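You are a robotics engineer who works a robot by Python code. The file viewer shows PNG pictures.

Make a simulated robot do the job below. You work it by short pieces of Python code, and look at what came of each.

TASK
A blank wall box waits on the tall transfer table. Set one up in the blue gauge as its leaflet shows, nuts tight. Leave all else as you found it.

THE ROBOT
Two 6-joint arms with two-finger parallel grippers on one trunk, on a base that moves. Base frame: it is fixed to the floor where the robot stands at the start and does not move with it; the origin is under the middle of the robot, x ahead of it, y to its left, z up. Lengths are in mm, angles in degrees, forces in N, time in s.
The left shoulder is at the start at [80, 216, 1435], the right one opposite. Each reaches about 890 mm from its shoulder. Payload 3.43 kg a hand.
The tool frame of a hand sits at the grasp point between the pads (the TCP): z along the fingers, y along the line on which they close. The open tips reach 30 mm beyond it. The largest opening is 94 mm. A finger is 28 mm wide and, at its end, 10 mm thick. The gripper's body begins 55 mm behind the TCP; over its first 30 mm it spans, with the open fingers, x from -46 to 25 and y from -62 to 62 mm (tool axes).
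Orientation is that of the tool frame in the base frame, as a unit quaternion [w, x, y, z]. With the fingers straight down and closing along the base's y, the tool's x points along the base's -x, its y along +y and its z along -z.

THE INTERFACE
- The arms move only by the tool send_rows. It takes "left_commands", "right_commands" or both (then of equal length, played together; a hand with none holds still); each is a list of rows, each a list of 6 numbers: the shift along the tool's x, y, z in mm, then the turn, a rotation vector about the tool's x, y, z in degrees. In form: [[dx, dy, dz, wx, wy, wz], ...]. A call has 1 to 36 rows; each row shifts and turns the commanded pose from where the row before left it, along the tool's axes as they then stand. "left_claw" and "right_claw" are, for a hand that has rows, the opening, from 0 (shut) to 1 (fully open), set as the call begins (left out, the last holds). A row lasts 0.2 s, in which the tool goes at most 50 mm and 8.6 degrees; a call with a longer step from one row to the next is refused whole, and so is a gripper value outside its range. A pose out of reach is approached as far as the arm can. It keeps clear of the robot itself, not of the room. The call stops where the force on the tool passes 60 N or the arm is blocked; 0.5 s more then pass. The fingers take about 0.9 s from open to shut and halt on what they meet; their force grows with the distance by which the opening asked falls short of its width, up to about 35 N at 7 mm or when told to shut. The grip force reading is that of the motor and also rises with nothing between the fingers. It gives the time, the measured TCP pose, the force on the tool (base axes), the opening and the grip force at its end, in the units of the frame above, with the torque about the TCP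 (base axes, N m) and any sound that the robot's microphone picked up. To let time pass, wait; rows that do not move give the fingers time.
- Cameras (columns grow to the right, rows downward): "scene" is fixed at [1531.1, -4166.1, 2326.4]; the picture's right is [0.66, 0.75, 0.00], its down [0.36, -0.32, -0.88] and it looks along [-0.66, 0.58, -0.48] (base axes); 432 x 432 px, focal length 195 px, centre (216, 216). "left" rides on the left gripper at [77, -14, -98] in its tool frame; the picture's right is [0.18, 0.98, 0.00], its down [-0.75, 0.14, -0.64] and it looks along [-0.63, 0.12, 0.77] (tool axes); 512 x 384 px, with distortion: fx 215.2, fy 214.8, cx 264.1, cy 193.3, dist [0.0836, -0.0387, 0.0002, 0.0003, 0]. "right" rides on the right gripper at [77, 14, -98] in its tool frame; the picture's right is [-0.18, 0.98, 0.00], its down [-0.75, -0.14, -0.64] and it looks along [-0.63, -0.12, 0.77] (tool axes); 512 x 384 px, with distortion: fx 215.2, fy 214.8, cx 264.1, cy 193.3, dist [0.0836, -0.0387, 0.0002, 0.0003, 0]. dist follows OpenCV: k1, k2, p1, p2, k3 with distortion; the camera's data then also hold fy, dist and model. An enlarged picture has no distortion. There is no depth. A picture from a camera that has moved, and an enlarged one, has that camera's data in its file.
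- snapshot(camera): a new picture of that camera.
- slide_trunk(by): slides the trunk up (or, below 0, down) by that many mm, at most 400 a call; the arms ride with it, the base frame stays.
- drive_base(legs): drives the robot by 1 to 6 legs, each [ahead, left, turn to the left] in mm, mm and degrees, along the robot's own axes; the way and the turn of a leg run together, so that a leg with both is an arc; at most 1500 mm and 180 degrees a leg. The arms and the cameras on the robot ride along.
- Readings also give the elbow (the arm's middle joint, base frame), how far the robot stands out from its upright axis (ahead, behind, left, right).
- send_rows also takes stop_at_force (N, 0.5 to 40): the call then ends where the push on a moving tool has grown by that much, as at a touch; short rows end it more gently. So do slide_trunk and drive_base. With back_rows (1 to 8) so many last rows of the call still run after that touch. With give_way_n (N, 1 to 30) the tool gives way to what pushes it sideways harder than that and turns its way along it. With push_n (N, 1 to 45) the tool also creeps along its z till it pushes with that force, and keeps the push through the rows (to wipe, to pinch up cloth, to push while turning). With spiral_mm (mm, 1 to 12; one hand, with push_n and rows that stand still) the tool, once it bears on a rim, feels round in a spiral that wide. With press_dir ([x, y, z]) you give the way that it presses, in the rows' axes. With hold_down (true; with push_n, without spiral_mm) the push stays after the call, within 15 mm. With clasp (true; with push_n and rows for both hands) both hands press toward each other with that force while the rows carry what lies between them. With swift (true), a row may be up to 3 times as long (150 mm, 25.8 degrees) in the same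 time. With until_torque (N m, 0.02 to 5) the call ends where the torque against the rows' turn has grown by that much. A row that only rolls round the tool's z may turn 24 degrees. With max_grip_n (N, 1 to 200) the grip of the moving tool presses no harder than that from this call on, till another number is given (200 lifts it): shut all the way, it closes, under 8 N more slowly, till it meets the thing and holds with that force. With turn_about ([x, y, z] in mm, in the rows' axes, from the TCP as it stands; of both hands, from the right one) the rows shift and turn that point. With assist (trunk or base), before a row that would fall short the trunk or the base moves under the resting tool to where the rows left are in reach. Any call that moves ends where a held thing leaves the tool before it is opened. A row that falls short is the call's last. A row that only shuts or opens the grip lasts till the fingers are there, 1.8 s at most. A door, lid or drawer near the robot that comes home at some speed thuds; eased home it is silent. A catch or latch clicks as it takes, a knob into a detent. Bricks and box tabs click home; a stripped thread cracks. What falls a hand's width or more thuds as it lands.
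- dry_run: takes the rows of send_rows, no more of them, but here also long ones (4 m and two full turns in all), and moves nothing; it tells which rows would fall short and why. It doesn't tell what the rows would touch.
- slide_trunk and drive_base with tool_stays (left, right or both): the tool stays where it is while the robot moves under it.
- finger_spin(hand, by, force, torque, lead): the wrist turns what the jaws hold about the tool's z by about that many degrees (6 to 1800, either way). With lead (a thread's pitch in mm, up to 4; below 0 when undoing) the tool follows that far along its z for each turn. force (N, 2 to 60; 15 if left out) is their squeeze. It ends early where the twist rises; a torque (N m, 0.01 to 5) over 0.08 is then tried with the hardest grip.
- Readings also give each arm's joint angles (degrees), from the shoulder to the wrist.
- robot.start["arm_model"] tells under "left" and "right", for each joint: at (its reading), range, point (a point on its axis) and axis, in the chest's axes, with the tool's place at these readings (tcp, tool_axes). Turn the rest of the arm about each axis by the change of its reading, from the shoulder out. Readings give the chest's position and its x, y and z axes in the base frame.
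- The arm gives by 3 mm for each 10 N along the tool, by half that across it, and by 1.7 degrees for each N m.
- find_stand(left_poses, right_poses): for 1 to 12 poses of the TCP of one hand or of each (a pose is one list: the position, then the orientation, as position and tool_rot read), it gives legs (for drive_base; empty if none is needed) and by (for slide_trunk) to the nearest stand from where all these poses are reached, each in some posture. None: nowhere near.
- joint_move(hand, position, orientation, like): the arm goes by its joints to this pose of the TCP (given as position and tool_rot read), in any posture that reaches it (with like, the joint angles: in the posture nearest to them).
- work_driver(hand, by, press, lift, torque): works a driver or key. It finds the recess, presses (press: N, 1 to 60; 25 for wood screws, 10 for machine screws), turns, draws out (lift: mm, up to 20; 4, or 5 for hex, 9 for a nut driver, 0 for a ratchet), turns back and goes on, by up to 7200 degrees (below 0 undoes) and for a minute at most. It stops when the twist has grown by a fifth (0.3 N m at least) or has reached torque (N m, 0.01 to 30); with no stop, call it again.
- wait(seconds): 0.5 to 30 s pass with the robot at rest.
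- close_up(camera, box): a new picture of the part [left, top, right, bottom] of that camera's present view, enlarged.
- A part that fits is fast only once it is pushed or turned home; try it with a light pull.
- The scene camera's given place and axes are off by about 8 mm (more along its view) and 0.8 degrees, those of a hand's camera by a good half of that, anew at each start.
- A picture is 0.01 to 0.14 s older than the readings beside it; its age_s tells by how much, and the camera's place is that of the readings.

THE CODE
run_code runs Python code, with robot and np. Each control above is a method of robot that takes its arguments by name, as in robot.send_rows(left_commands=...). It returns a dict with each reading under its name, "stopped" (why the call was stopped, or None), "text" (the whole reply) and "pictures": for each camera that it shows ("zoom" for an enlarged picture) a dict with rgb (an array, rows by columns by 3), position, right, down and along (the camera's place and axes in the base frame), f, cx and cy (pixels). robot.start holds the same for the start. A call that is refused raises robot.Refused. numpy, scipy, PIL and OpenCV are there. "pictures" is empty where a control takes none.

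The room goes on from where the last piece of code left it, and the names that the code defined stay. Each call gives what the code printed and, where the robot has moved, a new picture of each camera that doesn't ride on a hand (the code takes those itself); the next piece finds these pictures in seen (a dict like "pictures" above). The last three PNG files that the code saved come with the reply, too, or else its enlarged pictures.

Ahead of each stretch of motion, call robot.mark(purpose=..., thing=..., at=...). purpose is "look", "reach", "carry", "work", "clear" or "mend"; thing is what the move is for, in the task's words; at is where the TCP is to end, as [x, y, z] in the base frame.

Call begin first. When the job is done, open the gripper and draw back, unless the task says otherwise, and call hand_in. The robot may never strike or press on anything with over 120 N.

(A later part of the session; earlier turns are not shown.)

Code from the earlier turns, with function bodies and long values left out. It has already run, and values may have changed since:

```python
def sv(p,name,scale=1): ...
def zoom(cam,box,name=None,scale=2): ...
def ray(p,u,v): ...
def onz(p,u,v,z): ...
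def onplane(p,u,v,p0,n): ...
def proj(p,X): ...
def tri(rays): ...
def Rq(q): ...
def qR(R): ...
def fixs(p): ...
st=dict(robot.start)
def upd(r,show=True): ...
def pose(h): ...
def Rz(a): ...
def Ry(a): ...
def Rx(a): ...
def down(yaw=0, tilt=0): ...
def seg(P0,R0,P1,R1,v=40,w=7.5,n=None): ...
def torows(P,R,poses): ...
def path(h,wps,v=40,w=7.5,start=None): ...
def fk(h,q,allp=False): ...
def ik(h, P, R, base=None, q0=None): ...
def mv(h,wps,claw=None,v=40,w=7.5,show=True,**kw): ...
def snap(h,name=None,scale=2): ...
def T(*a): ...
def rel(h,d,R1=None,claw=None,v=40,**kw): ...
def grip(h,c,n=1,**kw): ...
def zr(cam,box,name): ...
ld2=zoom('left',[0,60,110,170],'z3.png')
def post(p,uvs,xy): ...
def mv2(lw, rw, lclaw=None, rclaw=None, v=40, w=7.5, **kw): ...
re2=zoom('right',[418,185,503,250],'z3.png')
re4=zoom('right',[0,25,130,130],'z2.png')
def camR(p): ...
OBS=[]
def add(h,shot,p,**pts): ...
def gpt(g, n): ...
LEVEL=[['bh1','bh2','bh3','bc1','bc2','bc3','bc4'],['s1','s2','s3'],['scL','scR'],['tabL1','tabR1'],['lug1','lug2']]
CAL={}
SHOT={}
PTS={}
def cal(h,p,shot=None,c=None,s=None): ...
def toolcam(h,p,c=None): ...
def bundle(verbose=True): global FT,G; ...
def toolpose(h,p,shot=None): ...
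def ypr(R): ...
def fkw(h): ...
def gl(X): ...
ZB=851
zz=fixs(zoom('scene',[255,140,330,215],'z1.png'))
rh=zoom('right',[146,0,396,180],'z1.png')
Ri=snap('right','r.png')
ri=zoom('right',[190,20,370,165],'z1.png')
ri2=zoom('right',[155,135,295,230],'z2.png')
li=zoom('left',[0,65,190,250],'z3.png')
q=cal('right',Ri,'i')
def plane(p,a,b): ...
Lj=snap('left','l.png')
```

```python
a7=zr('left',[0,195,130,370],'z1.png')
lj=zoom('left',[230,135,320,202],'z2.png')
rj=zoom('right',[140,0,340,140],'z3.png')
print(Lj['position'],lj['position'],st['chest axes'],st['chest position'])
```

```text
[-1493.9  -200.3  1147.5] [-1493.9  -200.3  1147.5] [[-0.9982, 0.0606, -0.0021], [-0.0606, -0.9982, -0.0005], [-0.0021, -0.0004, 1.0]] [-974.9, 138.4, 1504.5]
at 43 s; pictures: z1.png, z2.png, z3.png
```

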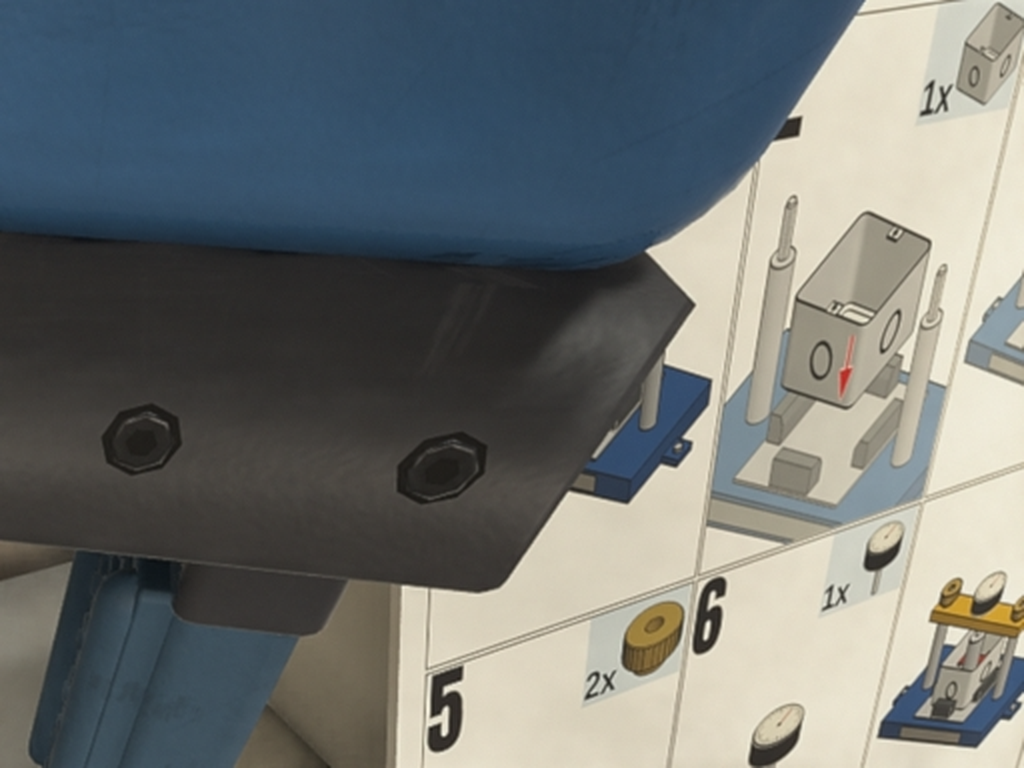

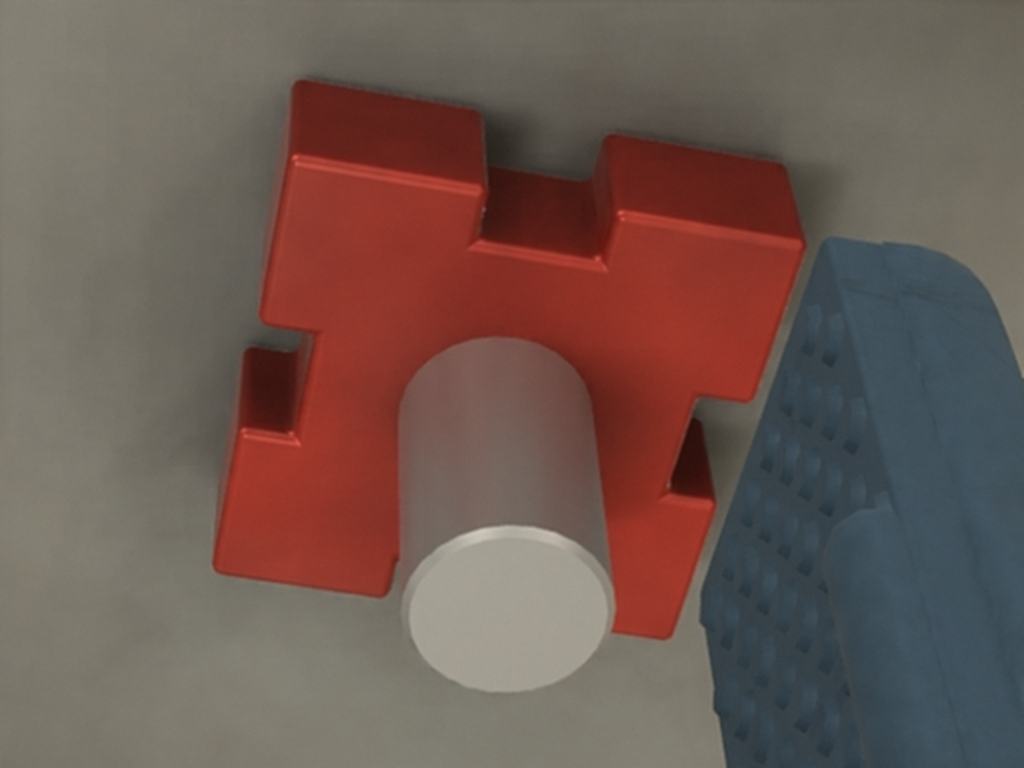

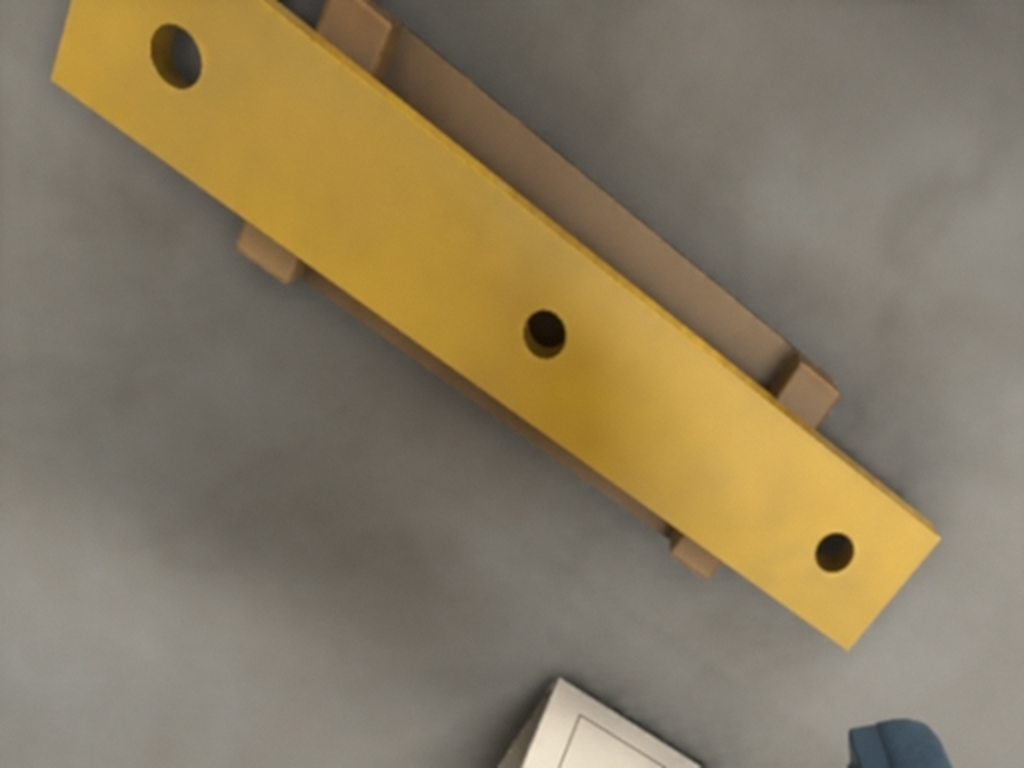

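```python
add('left','j',lj,p1=(293,158),p2=(803,243),p3=(669,638),p4=(214,570),pt=(509,609))
add('right','e',re2,p1=(568,219),p2=(866,340),p3=(487,590),p4=(203,488),pt=(715,624))
add('right','j',rj,bh1=(834.5,553),bh2=(545,334),bh3=(176,56),bc1=(941,538),bc2=(849,651),bc4=(51,79))
OBS[:]=[o for o in OBS if o[3]!='lfR' and not(o[3]=='SL' and o[1]=='i')]
LEVEL.append(['p1','p2','p3','p4'])
bundle()
c=np.array([PTS['p%d'%i] for i in (1,2,3,4)]); pc=c.mean(0); print(pc,[round(np.linalg.norm(c[i]-c[i-1]),1) for i in range(4)],[round(np.degrees(np.arctan2(*(c[i]-c[i-1])[1::-1]))%90,1) for i in range(4)])
q=cal('left',lj,'j')
print([(Rz(144.2).T@(onz(q,u/2,v/2,pc[2])-pc)).round(1).tolist() for u,v in [(484,187),(470,244),(606,265),(618,213),(261,321),(321,333),(298,440),(240,432),(752,402),(695,398),(660,497),(714,502)]])
print('stem d',np.linalg.norm(onz(q,402/2,609/2,PTS['pt'][2])-onz(q,615/2,609/2,PTS['pt'][2])),'bottom',post(q,(297,81),PTS['p1'][:2]))
q=cal('right',rj,'j'); print('hole d',[np.linalg.norm(onz(q,a[0]/2,a[1]/2,877)-onz(q,b[0]/2,b[1]/2,877)) for a,b in [((151,56),(201,56)),((524,334),(566,334)),((816,553),(853,553))]])
q=cal('right',ri2,'i'); print('bar bottom',post(q,(139,106),PTS['bc3'][:2]))
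q=cal('left',ld2,'d'); print('bar bottom',post(q,(578,323),PTS['bc1'][:2]))
print('rest',T((cal('right',ri2,'i'),831,391),(cal('left',ld2,'d'),416,217)))
```

```text
res left d tabL1 [0.35 1.32]
chi2 114.17628762437526 dof 200
cal {'left': array([-0.25,  0.11, -0.01,  2.78, -3.84, -0.54]), 'right': array([-0.12, -0.42, -0.15, -0.37, -2.03, -2.51])} sd [0.07 0.08 0.07 0.24 0.49 1.07 0.08 0.08 0.07 0.28 0.5  0.99]
ft [13.54  0.85 29.53]
G {'gx': -1360.54, 'gy': 168.94, 'gyaw': 177.48, 'zp': 870.52, 'hw': 53.93, 'hp': 78.29, 'zs': 952.19, 'zt': 980.59} [0.52 0.37 0.08 1.05 0.12 0.18 1.02 1.  ]
('left', 'd') [ 0.    0.1  -0.05 -0.61  0.56  0.37]
('left', 'e') [-0.    0.02  0.07 -0.78 -0.06  0.84]
('left', 'i') [ 0.02 -0.03 -0.04  0.17  0.33  0.15]
('left', 'j') [-0.03 -0.04  0.   -0.07  0.06 -0.44]
('right', 'a') [-0.03 -0.02 -0.03 -0.06 -0.59 -0.23]
('right', 'b') [-0.   -0.02 -0.01 -0.26  0.35  0.18]
('right', 'c') [0.03 0.04 0.03 0.32 0.24 0.05]
('right', 'd') [-0.05 -0.01  0.03  0.11 -0.57 -0.08]
('right', 'e') [ 0.02 -0.01 -0.03  0.84 -0.05 -0.61]
('right', 'f') [-0.05 -0.07 -0.    0.72  0.43 -0.95]
('right', 'h') [ 0.02  0.02  0.08 -0.25 -1.04  0.43]
('right', 'i') [ 0.03  0.03 -0.02  0.16  0.64  0.69]
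('right', 'j') [-0.02  0.01 -0.03 -0.3  -0.3  -0.4 ]
{'BL1': [-1327.9, 167.4, 920.7], 'BL2': [-1393.3, 170.1, 920.6], 'bc1': [-1416.0, 365.5, 877.2], 'bc2': [-1447.7, 367.1, 877.2], 'bc3': [-1407.2, 557.2, 877.2], 'bc4': [-1439.2, 558.8, 877.2], 'bh1': [-1431.0, 384.4, 877.2], 'bh2': [-1427.5, 462.3, 877.2], 'bh3': [-1424.0, 540.2, 877.2], 'lug1': [866.9, -111.6, 1048.8], 'lug2': [932.3, -113.4, 1048.8], 'lugf': [-1327.5, 169.3, 944.9], 'n1': [-1287.1, 466.0, 902.4], 'p1': [-1622.2, -131.8, 869.7], 'p2': [-1660.6, -185.5, 869.7], 'p3': [-1714.4, -146.9, 869.7], 'p4': [-1675.4, -93.1, 869.8], 'pin1': [853.5, -79.0, 1074.4], 'pin2': [869.1, -64.3, 1074.5], 'pt': [-1668.2, -139.5, 911.6], 'rk1': [-1262.4, 355.2, 885.3], 's1': [862.6, -159.8, 998.7], 's2': [888.8, -177.8, 998.7], 's3': [854.0, -117.4, 998.7], 'scL': [-1365.7, 46.6, 857.0], 'scR': [-1354.9, 291.1, 857.0], 'tabL1': [-1354.4, 36.5, 853.2], 'tabR1': [-1343.0, 300.5, 853.2]}
[-1668.13  -139.31   869.74] [np.float64(65.8), np.float64(66.0), np.float64(66.2), np.float64(66.4)] [np.float64(54.0), np.float64(54.4), np.float64(54.3), np.float64(54.0)]
[[-33.4, -8.7, 0.0], [-25.1, -8.7, 0.0], [-25.3, 9.1, 0.0], [-33.0, 8.7, 0.0], [-8.8, -33.2, 0.0], [-8.4, -25.2, 0.0], [8.9, -25.3, 0.0], [9.1, -33.2, 0.0], [-8.5, 33.5, 0.0], [-7.7, 25.8, 0.0], [9.0, 25.4, 0.0], [8.5, 33.0, 0.0]]
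stem d 25.890256768402246 bottom (array([-1622.17,  -131.81,   848.82]), [0.016936691789671846, 0.01693669178997968])
hole d [np.float64(9.076847220056663), np.float64(8.651553653289467), np.float64(8.526415805237384)]
bar bottom (array([-1407.22,   557.26,   865.78]), [0.10619307279215771, 0.1061930727922969])
bar bottom (array([-1415.9 ,   365.58,   865.22]), [0.06796685226974865, 0.06796685226958869])
rest (array([-1405.3,   400.5,   850. ]), array([0.3, 0.3]))
at 43 s; pictures: none, as the robot has not moved
```

```python
robot.mark(purpose='reach',thing='red plug',at=[-1668,-139,919])
upd(robot.slide_trunk(by=-112))
mv2(([-1631.6,-165.7,926],down(144.2)),([-1427.5,462.3,918],down(267.43)),v=25)
Rk=snap('right','r.png'); Lk=snap('left','l.png')
lk=zoom('left',[170,100,370,250],'z1.png')
```

```text
t 44.8 stopped None base [-969.1, 140.4, 176.5] trunk [-724.0, 116.0]
  left [-1563.6, -165.3, 938.7] [0.004, 0.952, -0.305, 0.001] F [0.0, -0.5, -0.4] T [0.03, 0.0, 0.02] w 51.8 0.1 j [14.1, 26.1, 0.0, 81.4, -0.3, -107.4, -46.3]
  right [-1446.7, 423.3, 935.0] [0.0, 0.932, 0.361, 0.0] F [-0.2, 0.2, 0.7] T [0.02, 0.01, 0.0] w 54.1 0.1 j [5.7, 11.3, 0.0, 102.5, 0.1, -113.7, -51.4]
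t 46.6 stopped None base [-969.1, 140.4, 176.5] trunk [-724.0, 116.0]
  left [-1631.4, -166.3, 926.8] [0.0, 0.951, -0.309, 0.0] F [-0.3, -0.2, 0.3] T [-0.01, 0.04, -0.01] w 51.8 0.0 j [12.9, 38.3, 0.0, 58.1, 0.1, -96.5, -45.6]
  right [-1428.0, 463.0, 916.4] [0.0, 0.722, 0.692, -0.003] F [-0.2, 1.3, 0.6] T [0.03, -0.01, 0.01] w 54.1 0.2 j [11.7, 8.9, 0.0, 102.5, 0.3, -111.1, -102.7]
  > left joints allow a turn about the tool's z of: [120.0, -210.0]
  > right joints allow a turn about the tool's z of: [270.0, -70.0]
at 47 s; pictures: scene, r.png, l.png, z1.png
```

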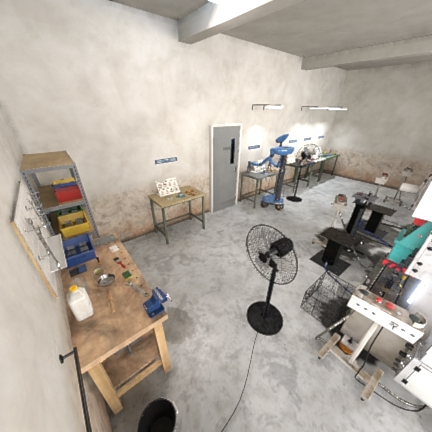

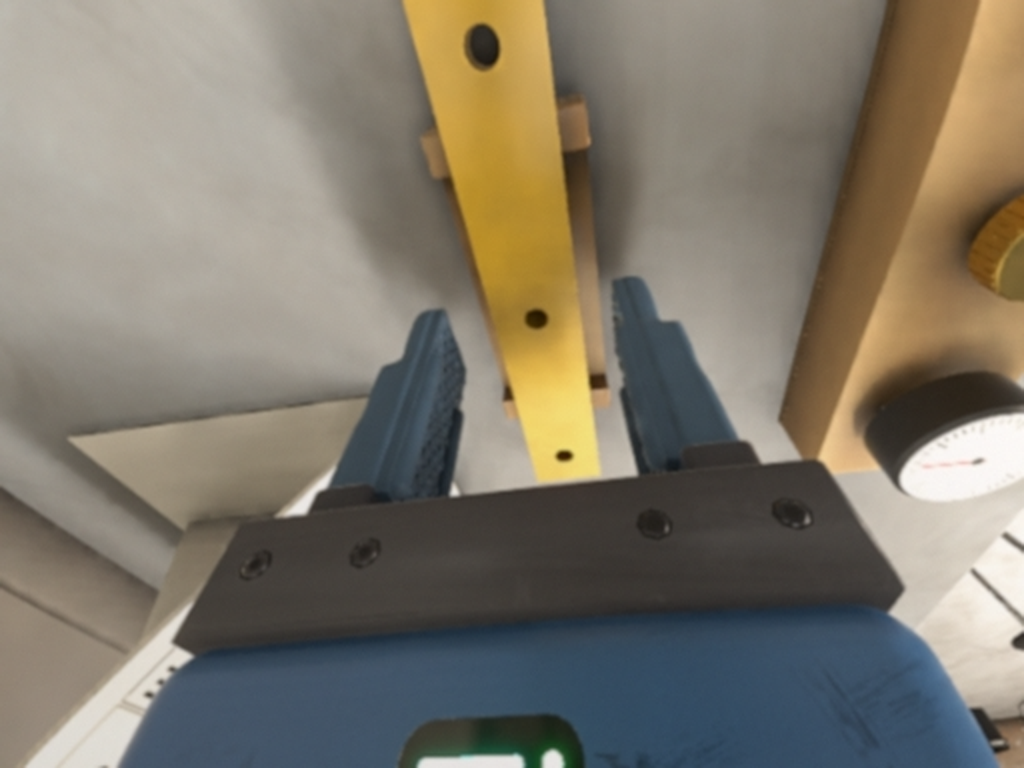

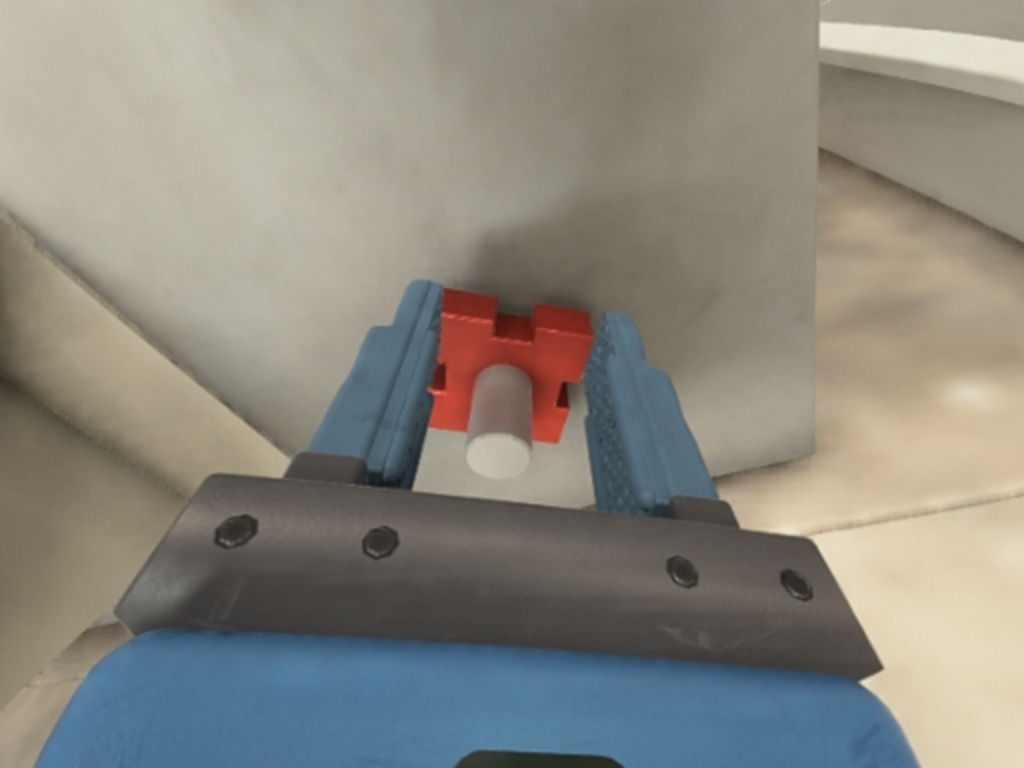

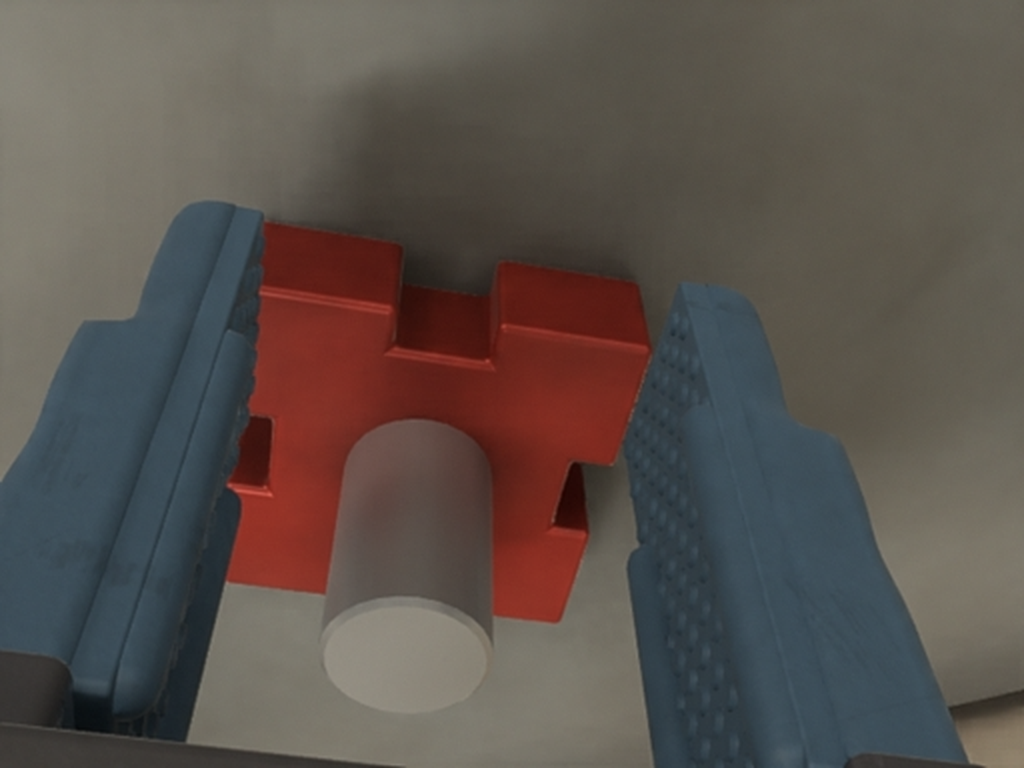

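```python
rk1=zoom('right',[200,0,285,64],'z1.png'); rk2=zoom('right',[210,145,340,242],'z2.png')
q=cal('left',lk); print(onz(q,406/2,655/2,911.6),onz(q,650/2,350/2,869.7),onz(q,559/2,622/2,869.7),toolpose('left',lk)[0],ypr(toolpose('left',lk)[1]))
q=cal('right',Rk); print([onz(q,u/2,v/2,877.2) for u,v in [(482,47),(536,319),(564,456)]],toolpose('right',Rk)[0],ypr(toolpose('right',Rk)[1]))
rk3=zoom('right',[392,90,512,260],'z3.png')
```

```text
[-1668.66  -139.03   911.6 ] [-1661.43  -185.25   869.7 ] [-1715.16  -146.51   869.7 ] [-1630.81  -166.16   925.16] [143.82  -0.05  -0.05]
[array([-1424.08,   539.79,   877.2 ]), array([-1427.64,   461.61,   877.2 ]), array([-1431.02,   383.47,   877.2 ])] [-1428.18   463.61   917.  ] [-92.46  -0.41  -0.21]
at 47 s; pictures: z1.png, z2.png, z3.png
```

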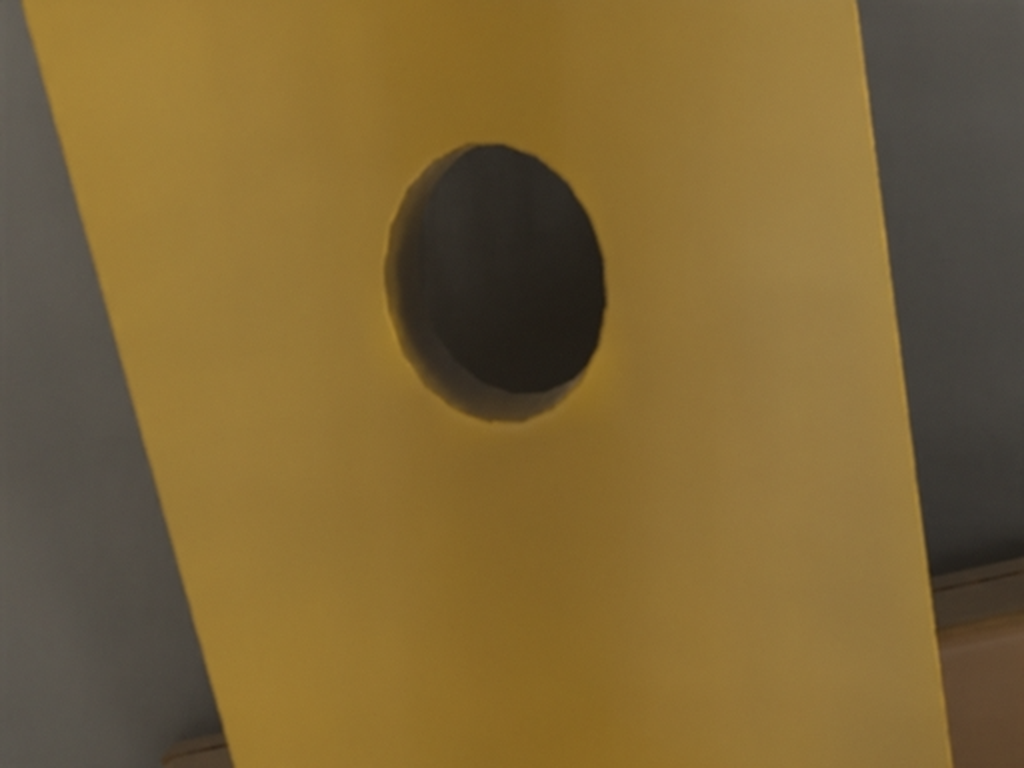

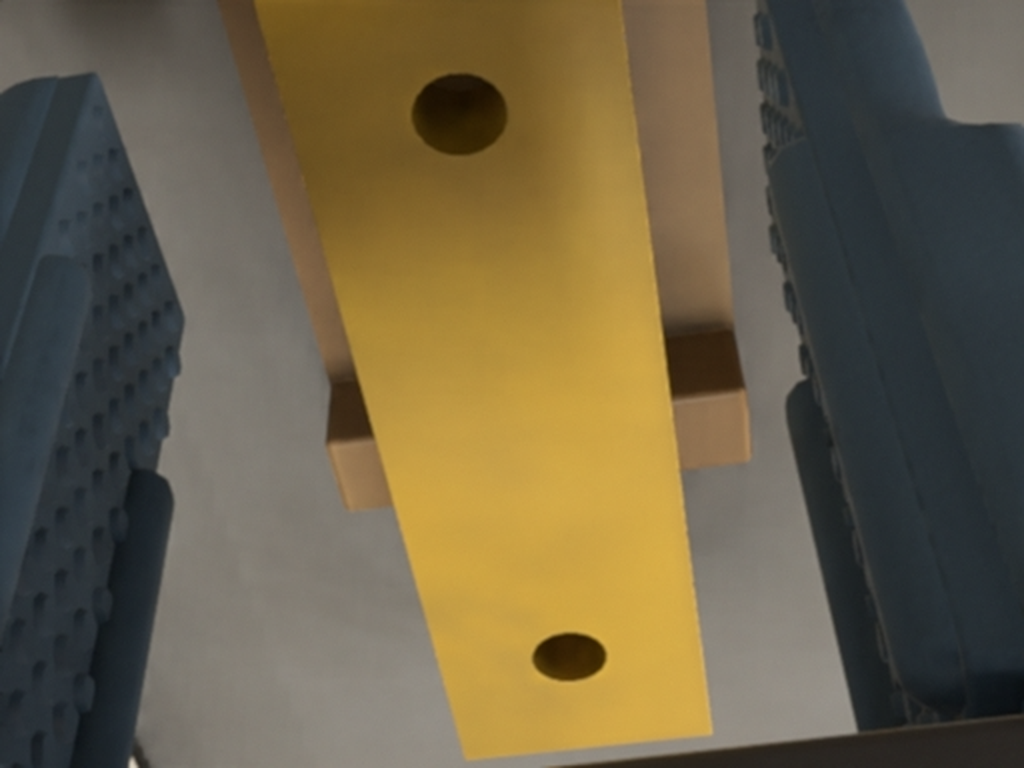

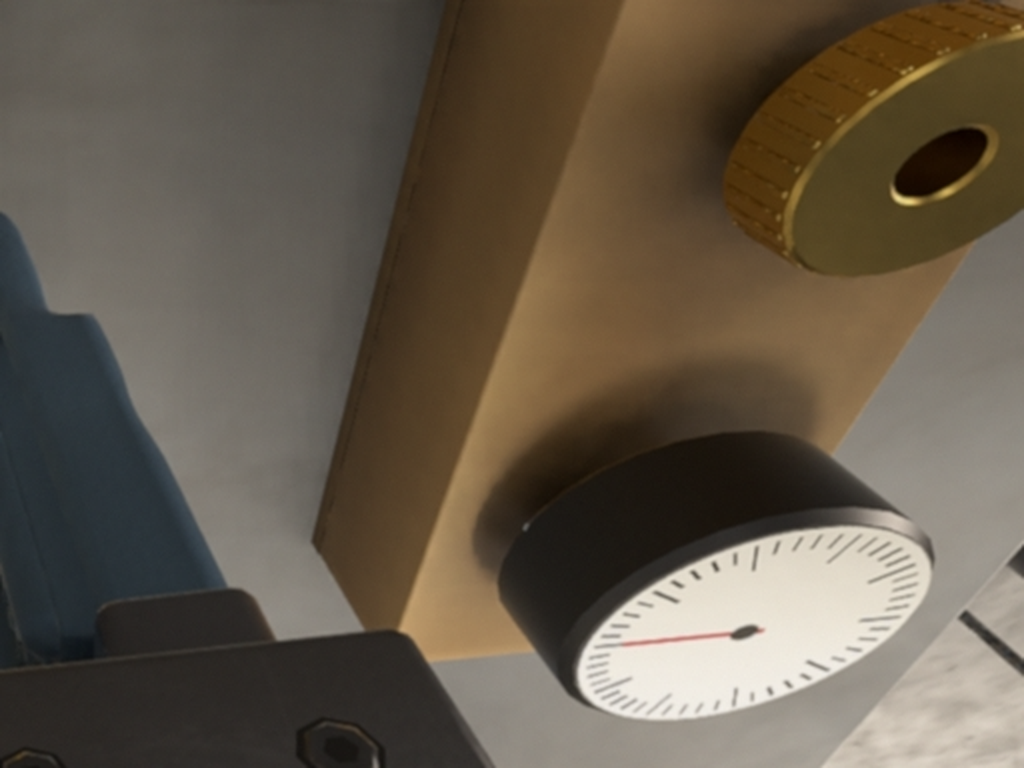

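```python
add('right','k',rk1,bh3=(496,283)); add('right','k',rk2,bh2=(460,114),bh1=(569.5,657)); add('right','k',rk3,n1=(945,165),dial=(745,632),rk2=(398,662))
add('right','e',re4,dial=(364,469),rk2=(827,558)); OBS[:]=[o for o in OBS if o[3]!='rk2']
add('left','k',lk,pt=(406,655),p2=(650,350),p3=(559,622))
robot.mark(purpose='reach',thing='red plug and yellow bar',at=[-1668,-139,919])
Pl,Rl=pose('left'); Pr,Rr=pose('right')
mv2((Pl+[-37.8,27.1,-6.5],Rl),(Pr+[0.5,-2,-25.5],Rr),v=10)
upd(robot.send_rows(left_commands=[[0]*6],right_commands=[[0]*6],left_claw=0,right_claw=0))
Rl_=snap('right','r.png'); Ll=snap('left')
ll=zoom('left',[170,90,370,240],'z1.png')
```

```text
t 48.0 stopped None base [-969.1, 140.4, 176.5] trunk [-724.0, 116.0]
  left [-1668.7, -138.8, 920.2] [0.0, 0.951, -0.309, 0.0] F [0.1, 0.3, 0.8] T [-0.04, -0.01, 0.0] w 51.8 0.1 j [9.9, 47.1, 0.0, 40.7, 0.0, -87.8, -42.5]
  right [-1428.1, 462.1, 890.7] [0.0, 0.723, 0.691, -0.003] F [0.5, 0.4, -0.4] T [-0.02, 0.03, 0.0] w 54.1 0.1 j [11.4, 7.8, 0.0, 99.3, 0.2, -106.8, -102.2]
  > left joints allow a turn about the tool's z of: [130.0, -210.0]
  > right joints allow a turn about the tool's z of: [270.0, -70.0]
t 49.6 stopped None base [-969.1, 140.4, 176.5] trunk [-724.0, 116.0]
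  left [-1668.6, -139.1, 918.8] [0.0, 0.951, -0.309, 0.0] F [-0.6, -0.1, 0.0] T [0.0, 0.04, 0.01] w 25.4 35.3 j [9.9, 47.3, 0.0, 40.3, 0.0, -87.6, -42.5]
  right [-1428.1, 461.9, 890.4] [0.0, 0.723, 0.691, -0.003] F [-0.7, -0.6, -1.3] T [0.17, -0.01, 0.01] w 31.8 35.3 j [11.4, 7.9, 0.0, 99.1, 0.2, -106.8, -102.2]
  > left_mean force: [0.8, 0.11, 0.12]
  > right_mean force: [-0.14, 0.39, -0.23]
  > left joints allow a turn about the tool's z of: [130.0, -210.0]
  > right joints allow a turn about the tool's z of: [270.0, -70.0]
at 50 s; pictures: scene, r.png, z1.png
```

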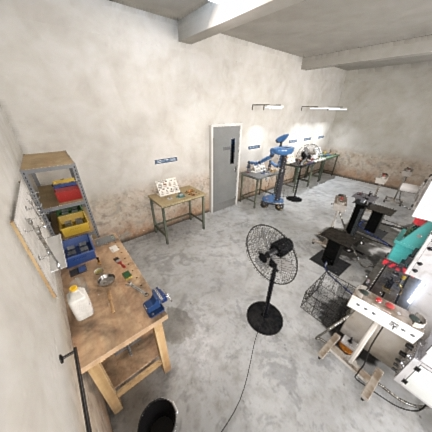

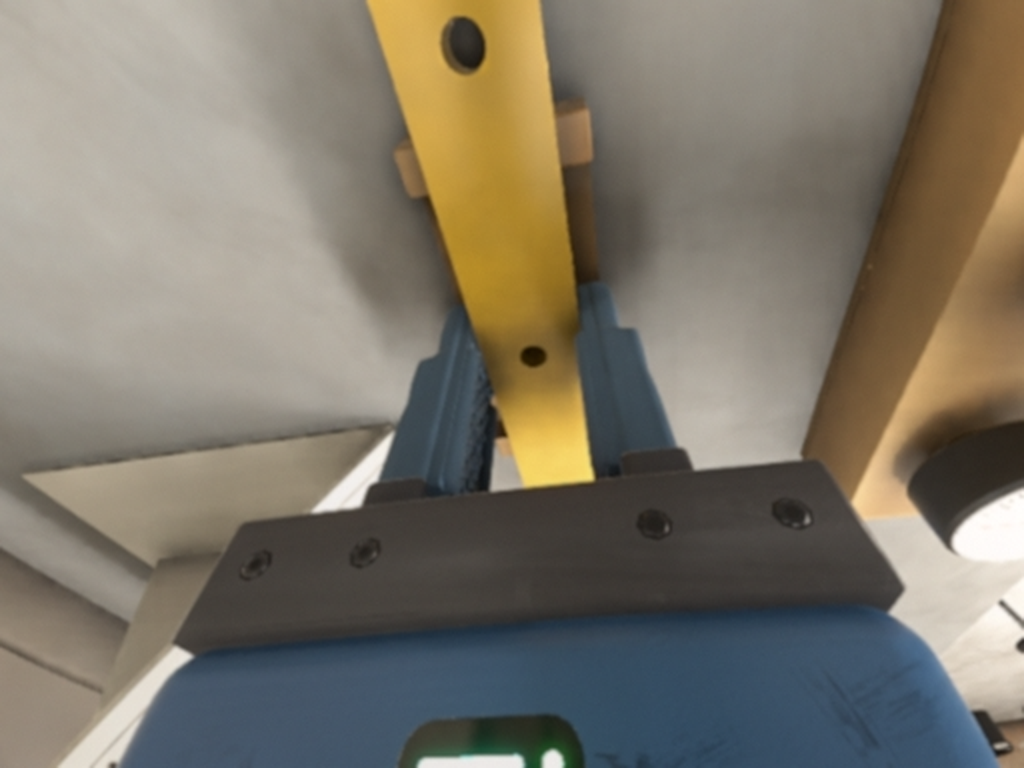

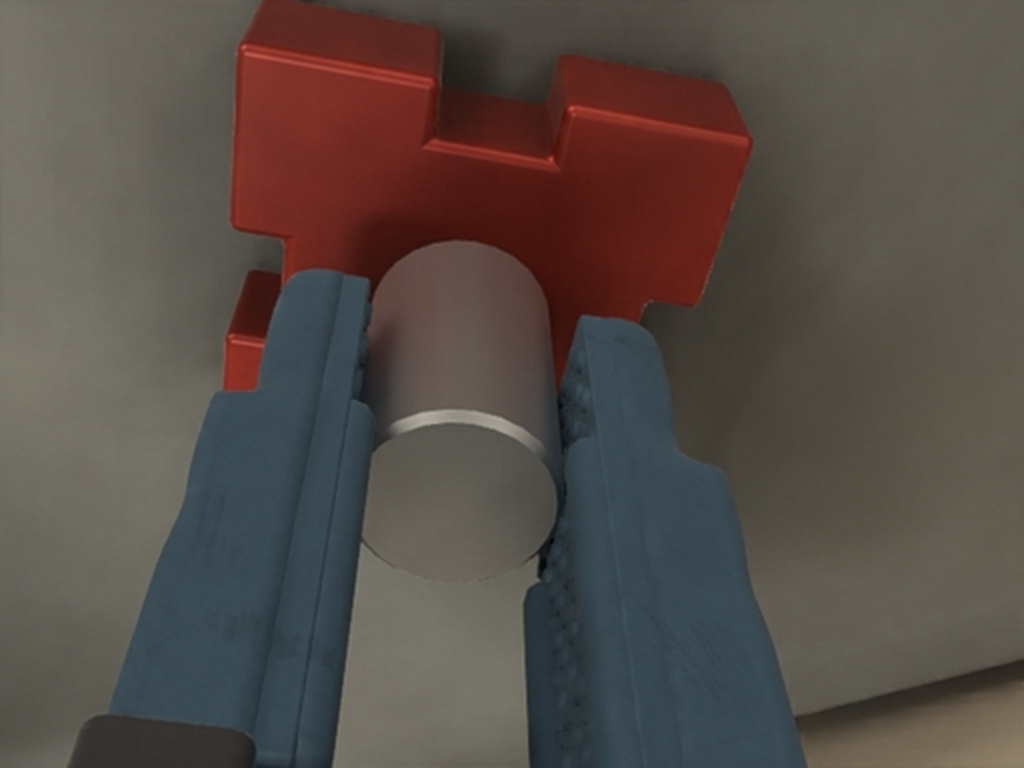

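```python
robot.mark(purpose='carry',thing='red plug',at=[-1360.6,168.8,941])
r=upd(robot.slide_trunk(by=110))
assert not r['stopped']
r=upd(robot.drive_base(legs=[[-130,-30,0]]))
assert not r['stopped']
wps=[([-1430,-75,1068],down(160)),([-1385,20,1070],down(168)),([-1360.6,168.8,1068],down(177.6))]
print(robot.dry_run(left_commands=path('left',wps,35))['text'])
print([ik('left',*w) for w in wps])
Lm=snap('left','l.png'); Rm=snap('right','r.png')
```

```text
t 51.5 stopped None base [-969.1, 140.4, 176.5] trunk [-834.0, 6.0]
  left [-1669.9, -139.7, 1027.5] [0.0, 0.951, -0.309, 0.001] F [-0.2, 0.2, -3.5] T [-0.03, 0.02, 0.02] w 25.4 34.7 j [9.9, 47.5, 0.0, 39.9, 0.0, -87.4, -42.5]
  right [-1427.7, 461.7, 1000.4] [0.001, 0.723, 0.691, -0.002] F [-0.1, -0.1, -5.8] T [-0.03, 0.0, 0.03] w 31.8 34.9 j [11.4, 7.9, 0.0, 98.9, 0.2, -106.7, -102.2]
t 53.4 stopped None base [-842.9, 156.2, 176.3] trunk [-835.0, 5.0]
  left [-1536.5, -116.6, 1030.4] [0.0, 0.951, -0.309, -0.001] F [0.6, -0.6, -3.9] T [0.01, -0.02, -0.03] w 25.4 34.8 j [9.9, 47.3, 0.0, 40.4, 0.0, -87.7, -42.5]
  right [-1294.2, 484.4, 1001.2] [-0.001, 0.723, 0.69, -0.003] F [0.0, 0.3, -5.4] T [-0.01, 0.01, 0.01] w 31.8 35.0 j [11.4, 7.9, 0.0, 99.0, 0.2, -106.8, -102.2]
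every row is in reach
[(array([   6.4,   25.5,    0. ,   85.4,    0. , -110.9,  -22.9]), 0.0), (array([  -5.2,   19.3,    0. ,   95.4,    0. , -114.8,   -3.3]), 0.0), (array([ -23.4,   22.7,    0. ,   89.8,    0.1, -112.6,   24.5]), 0.0)]
at 53 s; pictures: scene, l.png, r.png
```

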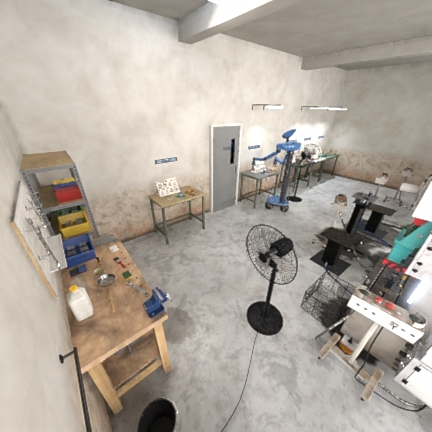

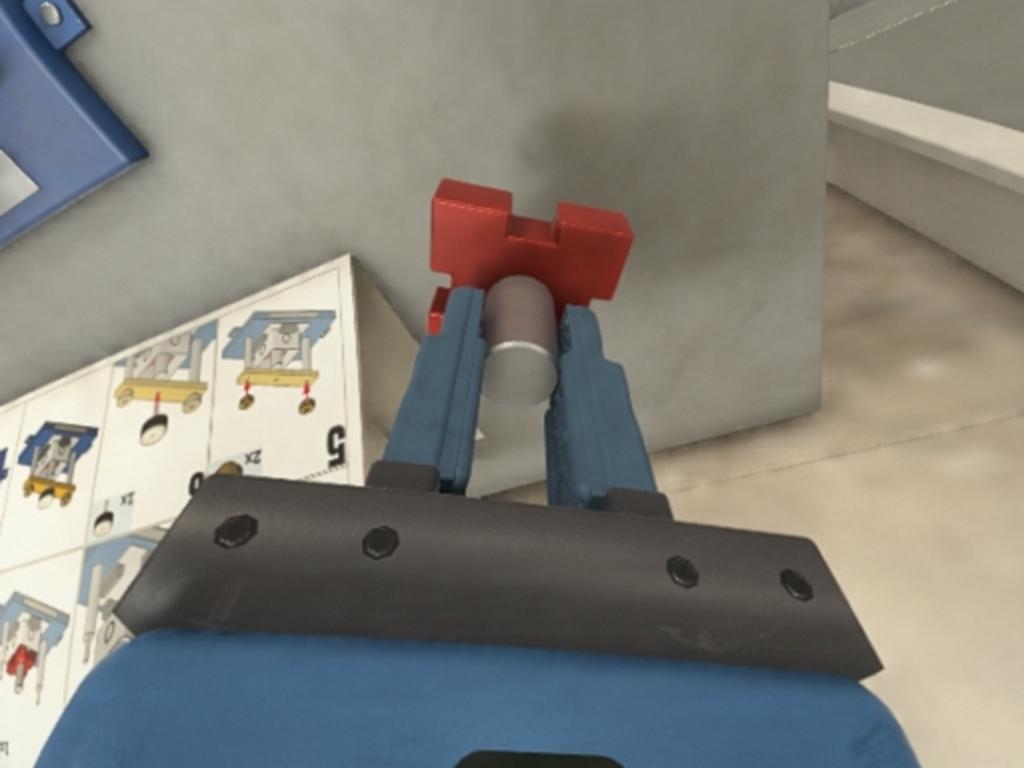

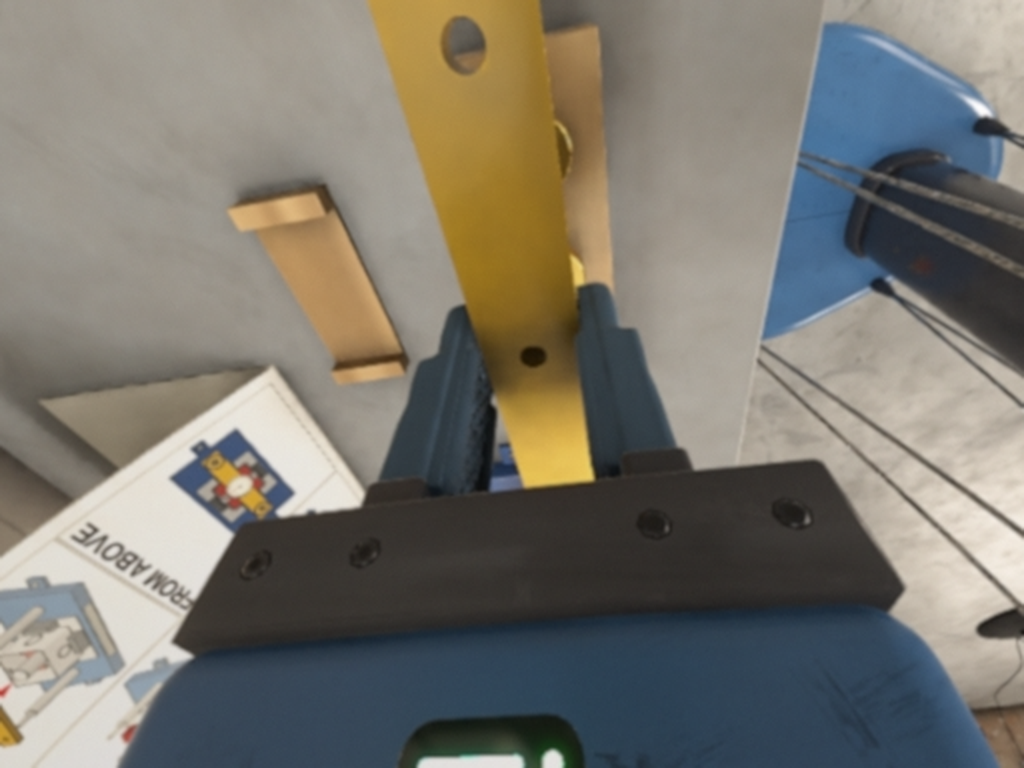

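```python
robot.mark(purpose='carry',thing='red plug',at=[-1360.6,168.8,941])
wps=[([-1435,-60,1066],down(160)),([-1395,30,1069],down(169)),([-1362,150,1067],down(177.2)),([-1360.6,168.8,1050],down(177.3),25),([-1360.6,168.8,1003],down(177.3),16)]
mv('left',wps,v=32)
Ln=snap('left','l.png'); ln=zoom('left',[150,30,390,210],'z1.png')
```

```text
t 58.0 stopped None base [-842.8, 161.1, 176.4] trunk [-835.0, 5.0]
  left [-1360.2, 166.7, 1001.8] [0.002, 1.0, -0.027, 0.002] F [0.0, 1.2, -3.9] T [0.0, -0.01, 0.0] w 25.4 34.8 j [-23.5, 20.2, 0.0, 82.0, -0.2, -102.5, 23.9]
  right [-1297.2, 485.0, 1002.4] [0.001, 0.723, 0.691, -0.002] F [0.4, -0.1, -5.6] T [0.01, 0.01, -0.02] w 31.8 35.0 j [11.4, 7.9, 0.0, 99.0, 0.2, -106.8, -102.2]
  > left joints allow a turn about the tool's z of: [190.0, -140.0]
at 58 s; pictures: scene, l.png, z1.png
```

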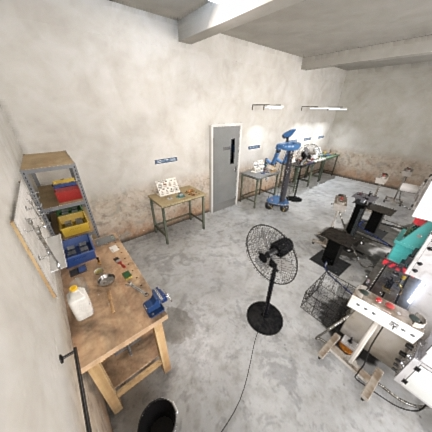

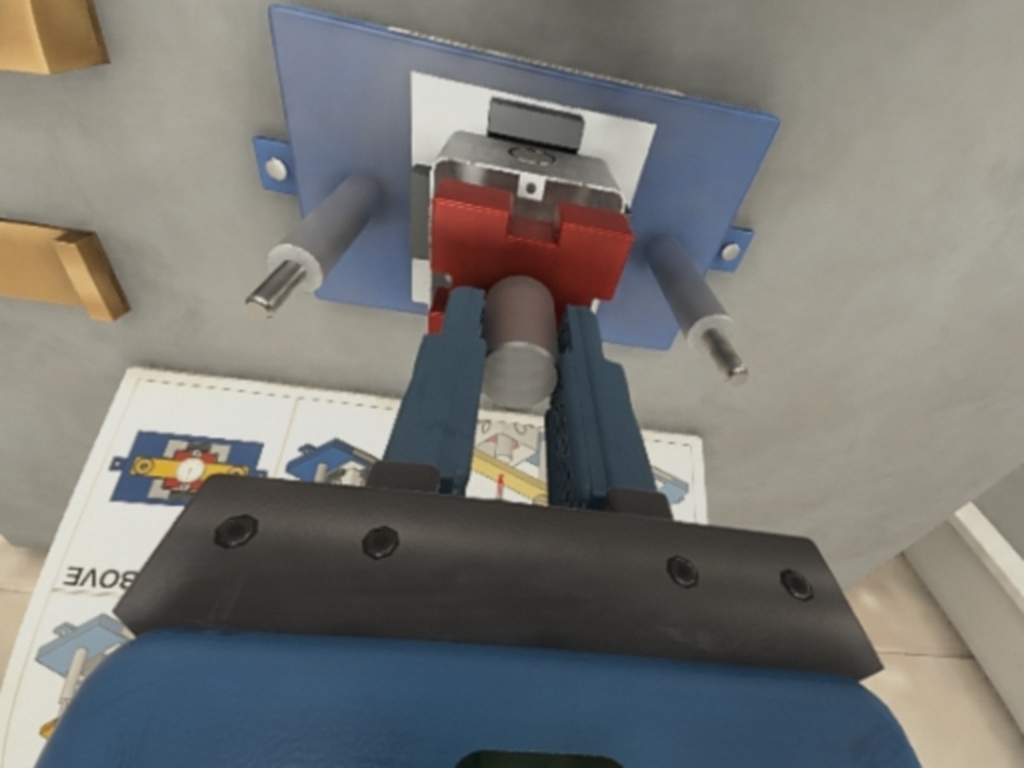

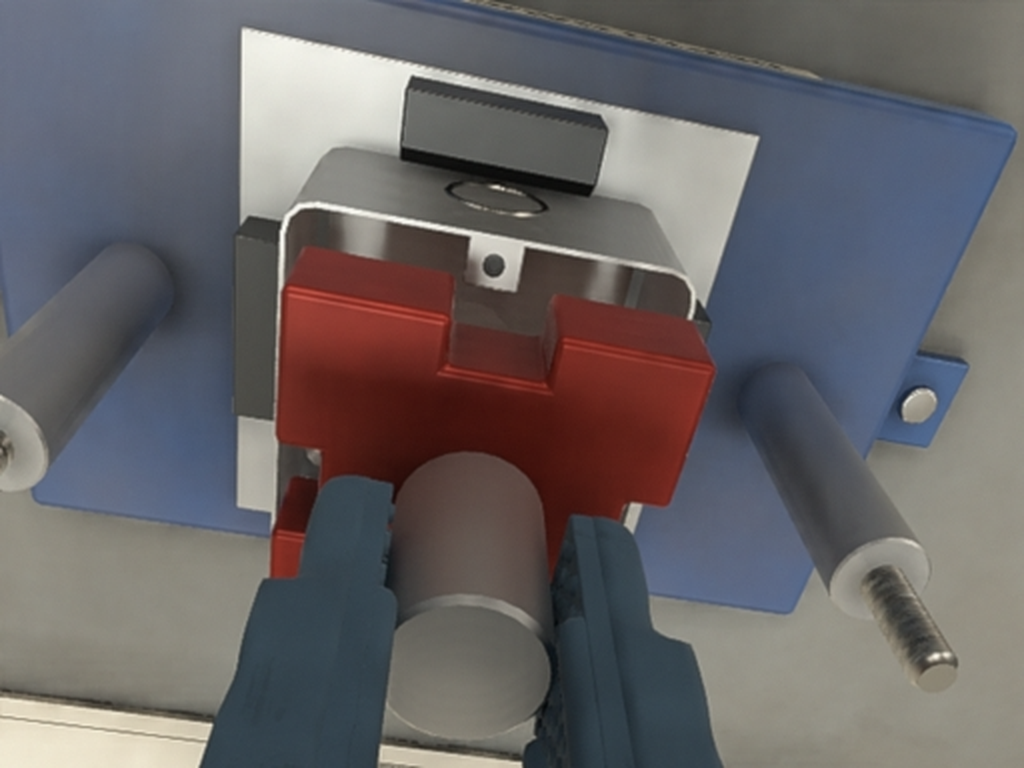

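```python
add('left','n',ln,W1=(242,28),W2=(759,136),W4=(238,508),scL=(918,405),tabL1=(968,363),SL=(879,577),TL=(937,677),BL1=(493,265))
add('left','n',Ln,TR=(259,310),scR=(276,169))
bundle(False); print(G,SHOT[('left','n')],PTS['BL1'],PTS['BL2'],PTS['n1'],PTS['dial'],CAL)
P,R=toolpose('left',ln,'n'); print(P,ypr(R))
tc=toolcam('left',ln); zt_=919.2-869.7
a=onz(tc,284/2,287/2,zt_); b=onz(tc,715/2,367/2,zt_); print(a,b,np.linalg.norm(a-b),'stem',onz(tc,469/2,669/2,919.2-911.6))
d=(b-a)/np.linalg.norm(b-a); cen=(a+b)/2+33*np.array([-d[1],d[0],0]); print(cen)
Wc=P+R@(cen+[0,0,20]); dw=R@d; print('plug bottom',Wc,'yaw',np.degrees(np.arctan2(dw[1],dw[0]))-90+360)
bc=(PTS['BL1']+PTS['BL2'])/2; e=PTS['BL2']-PTS['BL1']; print('box',bc,np.degrees(np.arctan2(e[1],e[0])))
```

```text
[-1360.49   168.88   177.47   870.81    53.92    78.23   952.32   980.84] [-0.02  0.04 -0.01 -0.2   0.29 -0.37] [-1327.83   167.36   920.88] [-1393.18   170.11   920.87] [-1286.97   465.8    902.73] [-1290.18   396.08   914.15] {'left': array([-0.27,  0.1 ,  0.  ,  2.8 , -3.91, -0.56]), 'right': array([-0.13, -0.44, -0.14, -0.3 , -2.04, -2.65])}
[-1360.03   167.71  1001.97] [176.83   0.1    0.27]
[ 31.96 -33.62  49.5 ] [32.39 33.43 49.5 ] 67.05040843297681 stem [-1.38  0.79  7.6 ]
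[-0.82  0.12 49.5 ]
plug bottom [-1360.76   167.3    932.47] yaw 177.19771840612813
box [-1360.5    168.73   920.87] 177.5960211459619
at 58 s; pictures: none, as the robot has not moved
```

```python
P,R=pose('left'); R1=Rz(0.4)@R
r=mv('left',[(P+[0.3,1.3,-7],R1,4),(P+[0.3,1.3,-54],R1,5),(P+[0.3,1.3,-65],R1,2.5)],stop_at_force=5)
lo=zoom('left',[150,30,390,210],'z1.png')
```

```text
t 62.0 stopped stopped in row 17 (left hand): the force on the tool changed by as much as was asked; the commanded pose now lies on the row's line, as far along as the tool got base [-842.8, 161.1, 176.4] trunk [-835.0, 5.0]
  left [-1359.9, 170.6, 940.9] [0.002, 1.0, -0.023, 0.002] F [-0.4, 0.3, -2.5] T [0.0, 0.04, 0.02] w 25.4 34.8 j [-23.8, 20.2, 0.0, 71.4, -0.2, -91.7, 24.7]
  right [-1297.4, 485.0, 1002.3] [0.001, 0.723, 0.691, -0.002] F [0.5, 0.8, -5.7] T [0.04, 0.01, -0.02] w 31.8 34.3 j [11.4, 7.9, 0.0, 99.0, 0.2, -106.8, -102.2]
  > left joints allow a turn about the tool's z of: [190.0, -140.0]
  > stopped in row 17 (left hand): the force on the tool changed by as much as was asked; the commanded pose now lies on the row's line, as far along as the tool got
at 62 s; pictures: scene, z1.png
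```

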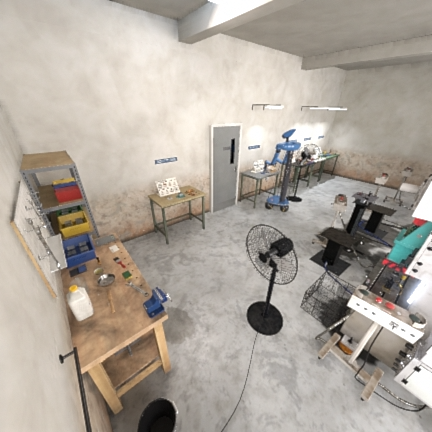

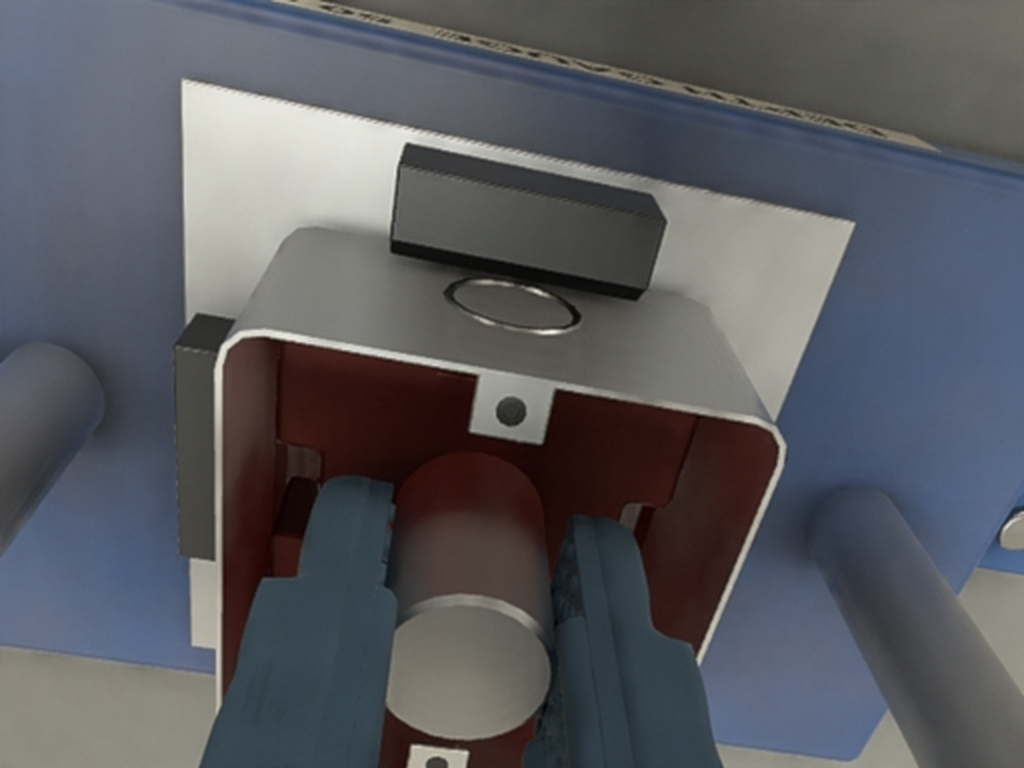

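```python
LP=([-1335,-75,1015],down(100,33))
print(ik('left',*LP),ik('right',[-1360.5,168.9,1020],down(267.47)),ik('right',[-1360.5,168.9,976],down(267.47)))
robot.mark(purpose='clear',thing='red plug',at=LP[0])
P,R=pose('left')
rows=[[0]*6]*3+path('left',[(P+[0,0,95],R,28)])
upd(robot.send_rows(left_commands=rows,left_claw=0.39))
lp=zoom('left',[130,20,390,215],'z1.png')
print(robot.dry_run(left_commands=path('left',[([-1345,50,1038],down(140,15)),LP]))['text'])
```

```text
(array([  23.2,    7.8,    0. ,   95.6,   34.1, -106.4,  -90.7]), 0.0) (array([ -28.8,   24. ,    0. ,   79.4,   -0. , -103.4,  -62.2]), 0.0) (array([-28.8,  23.6,   0. ,  72.2,  -0. , -95.7, -62.2]), 0.0)
t 65.0 stopped None base [-842.8, 161.1, 176.4] trunk [-835.0, 5.0]
  left [-1360.9, 168.6, 1036.4] [0.003, 1.0, -0.023, 0.002] F [0.0, 0.5, -0.2] T [-0.03, 0.0, -0.02] w 36.4 0.1 j [-23.6, 21.2, 0.0, 86.8, -0.1, -108.2, 24.5]
  right [-1296.9, 485.0, 1002.5] [0.001, 0.723, 0.691, -0.002] F [0.0, 0.0, -5.8] T [-0.01, 0.01, -0.01] w 31.8 35.3 j [11.4, 7.9, 0.0, 99.0, 0.2, -106.8, -102.2]
  > left joints allow a turn about the tool's z of: [190.0, -140.0]
every row is in reach
at 65 s; pictures: scene, z1.png
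```

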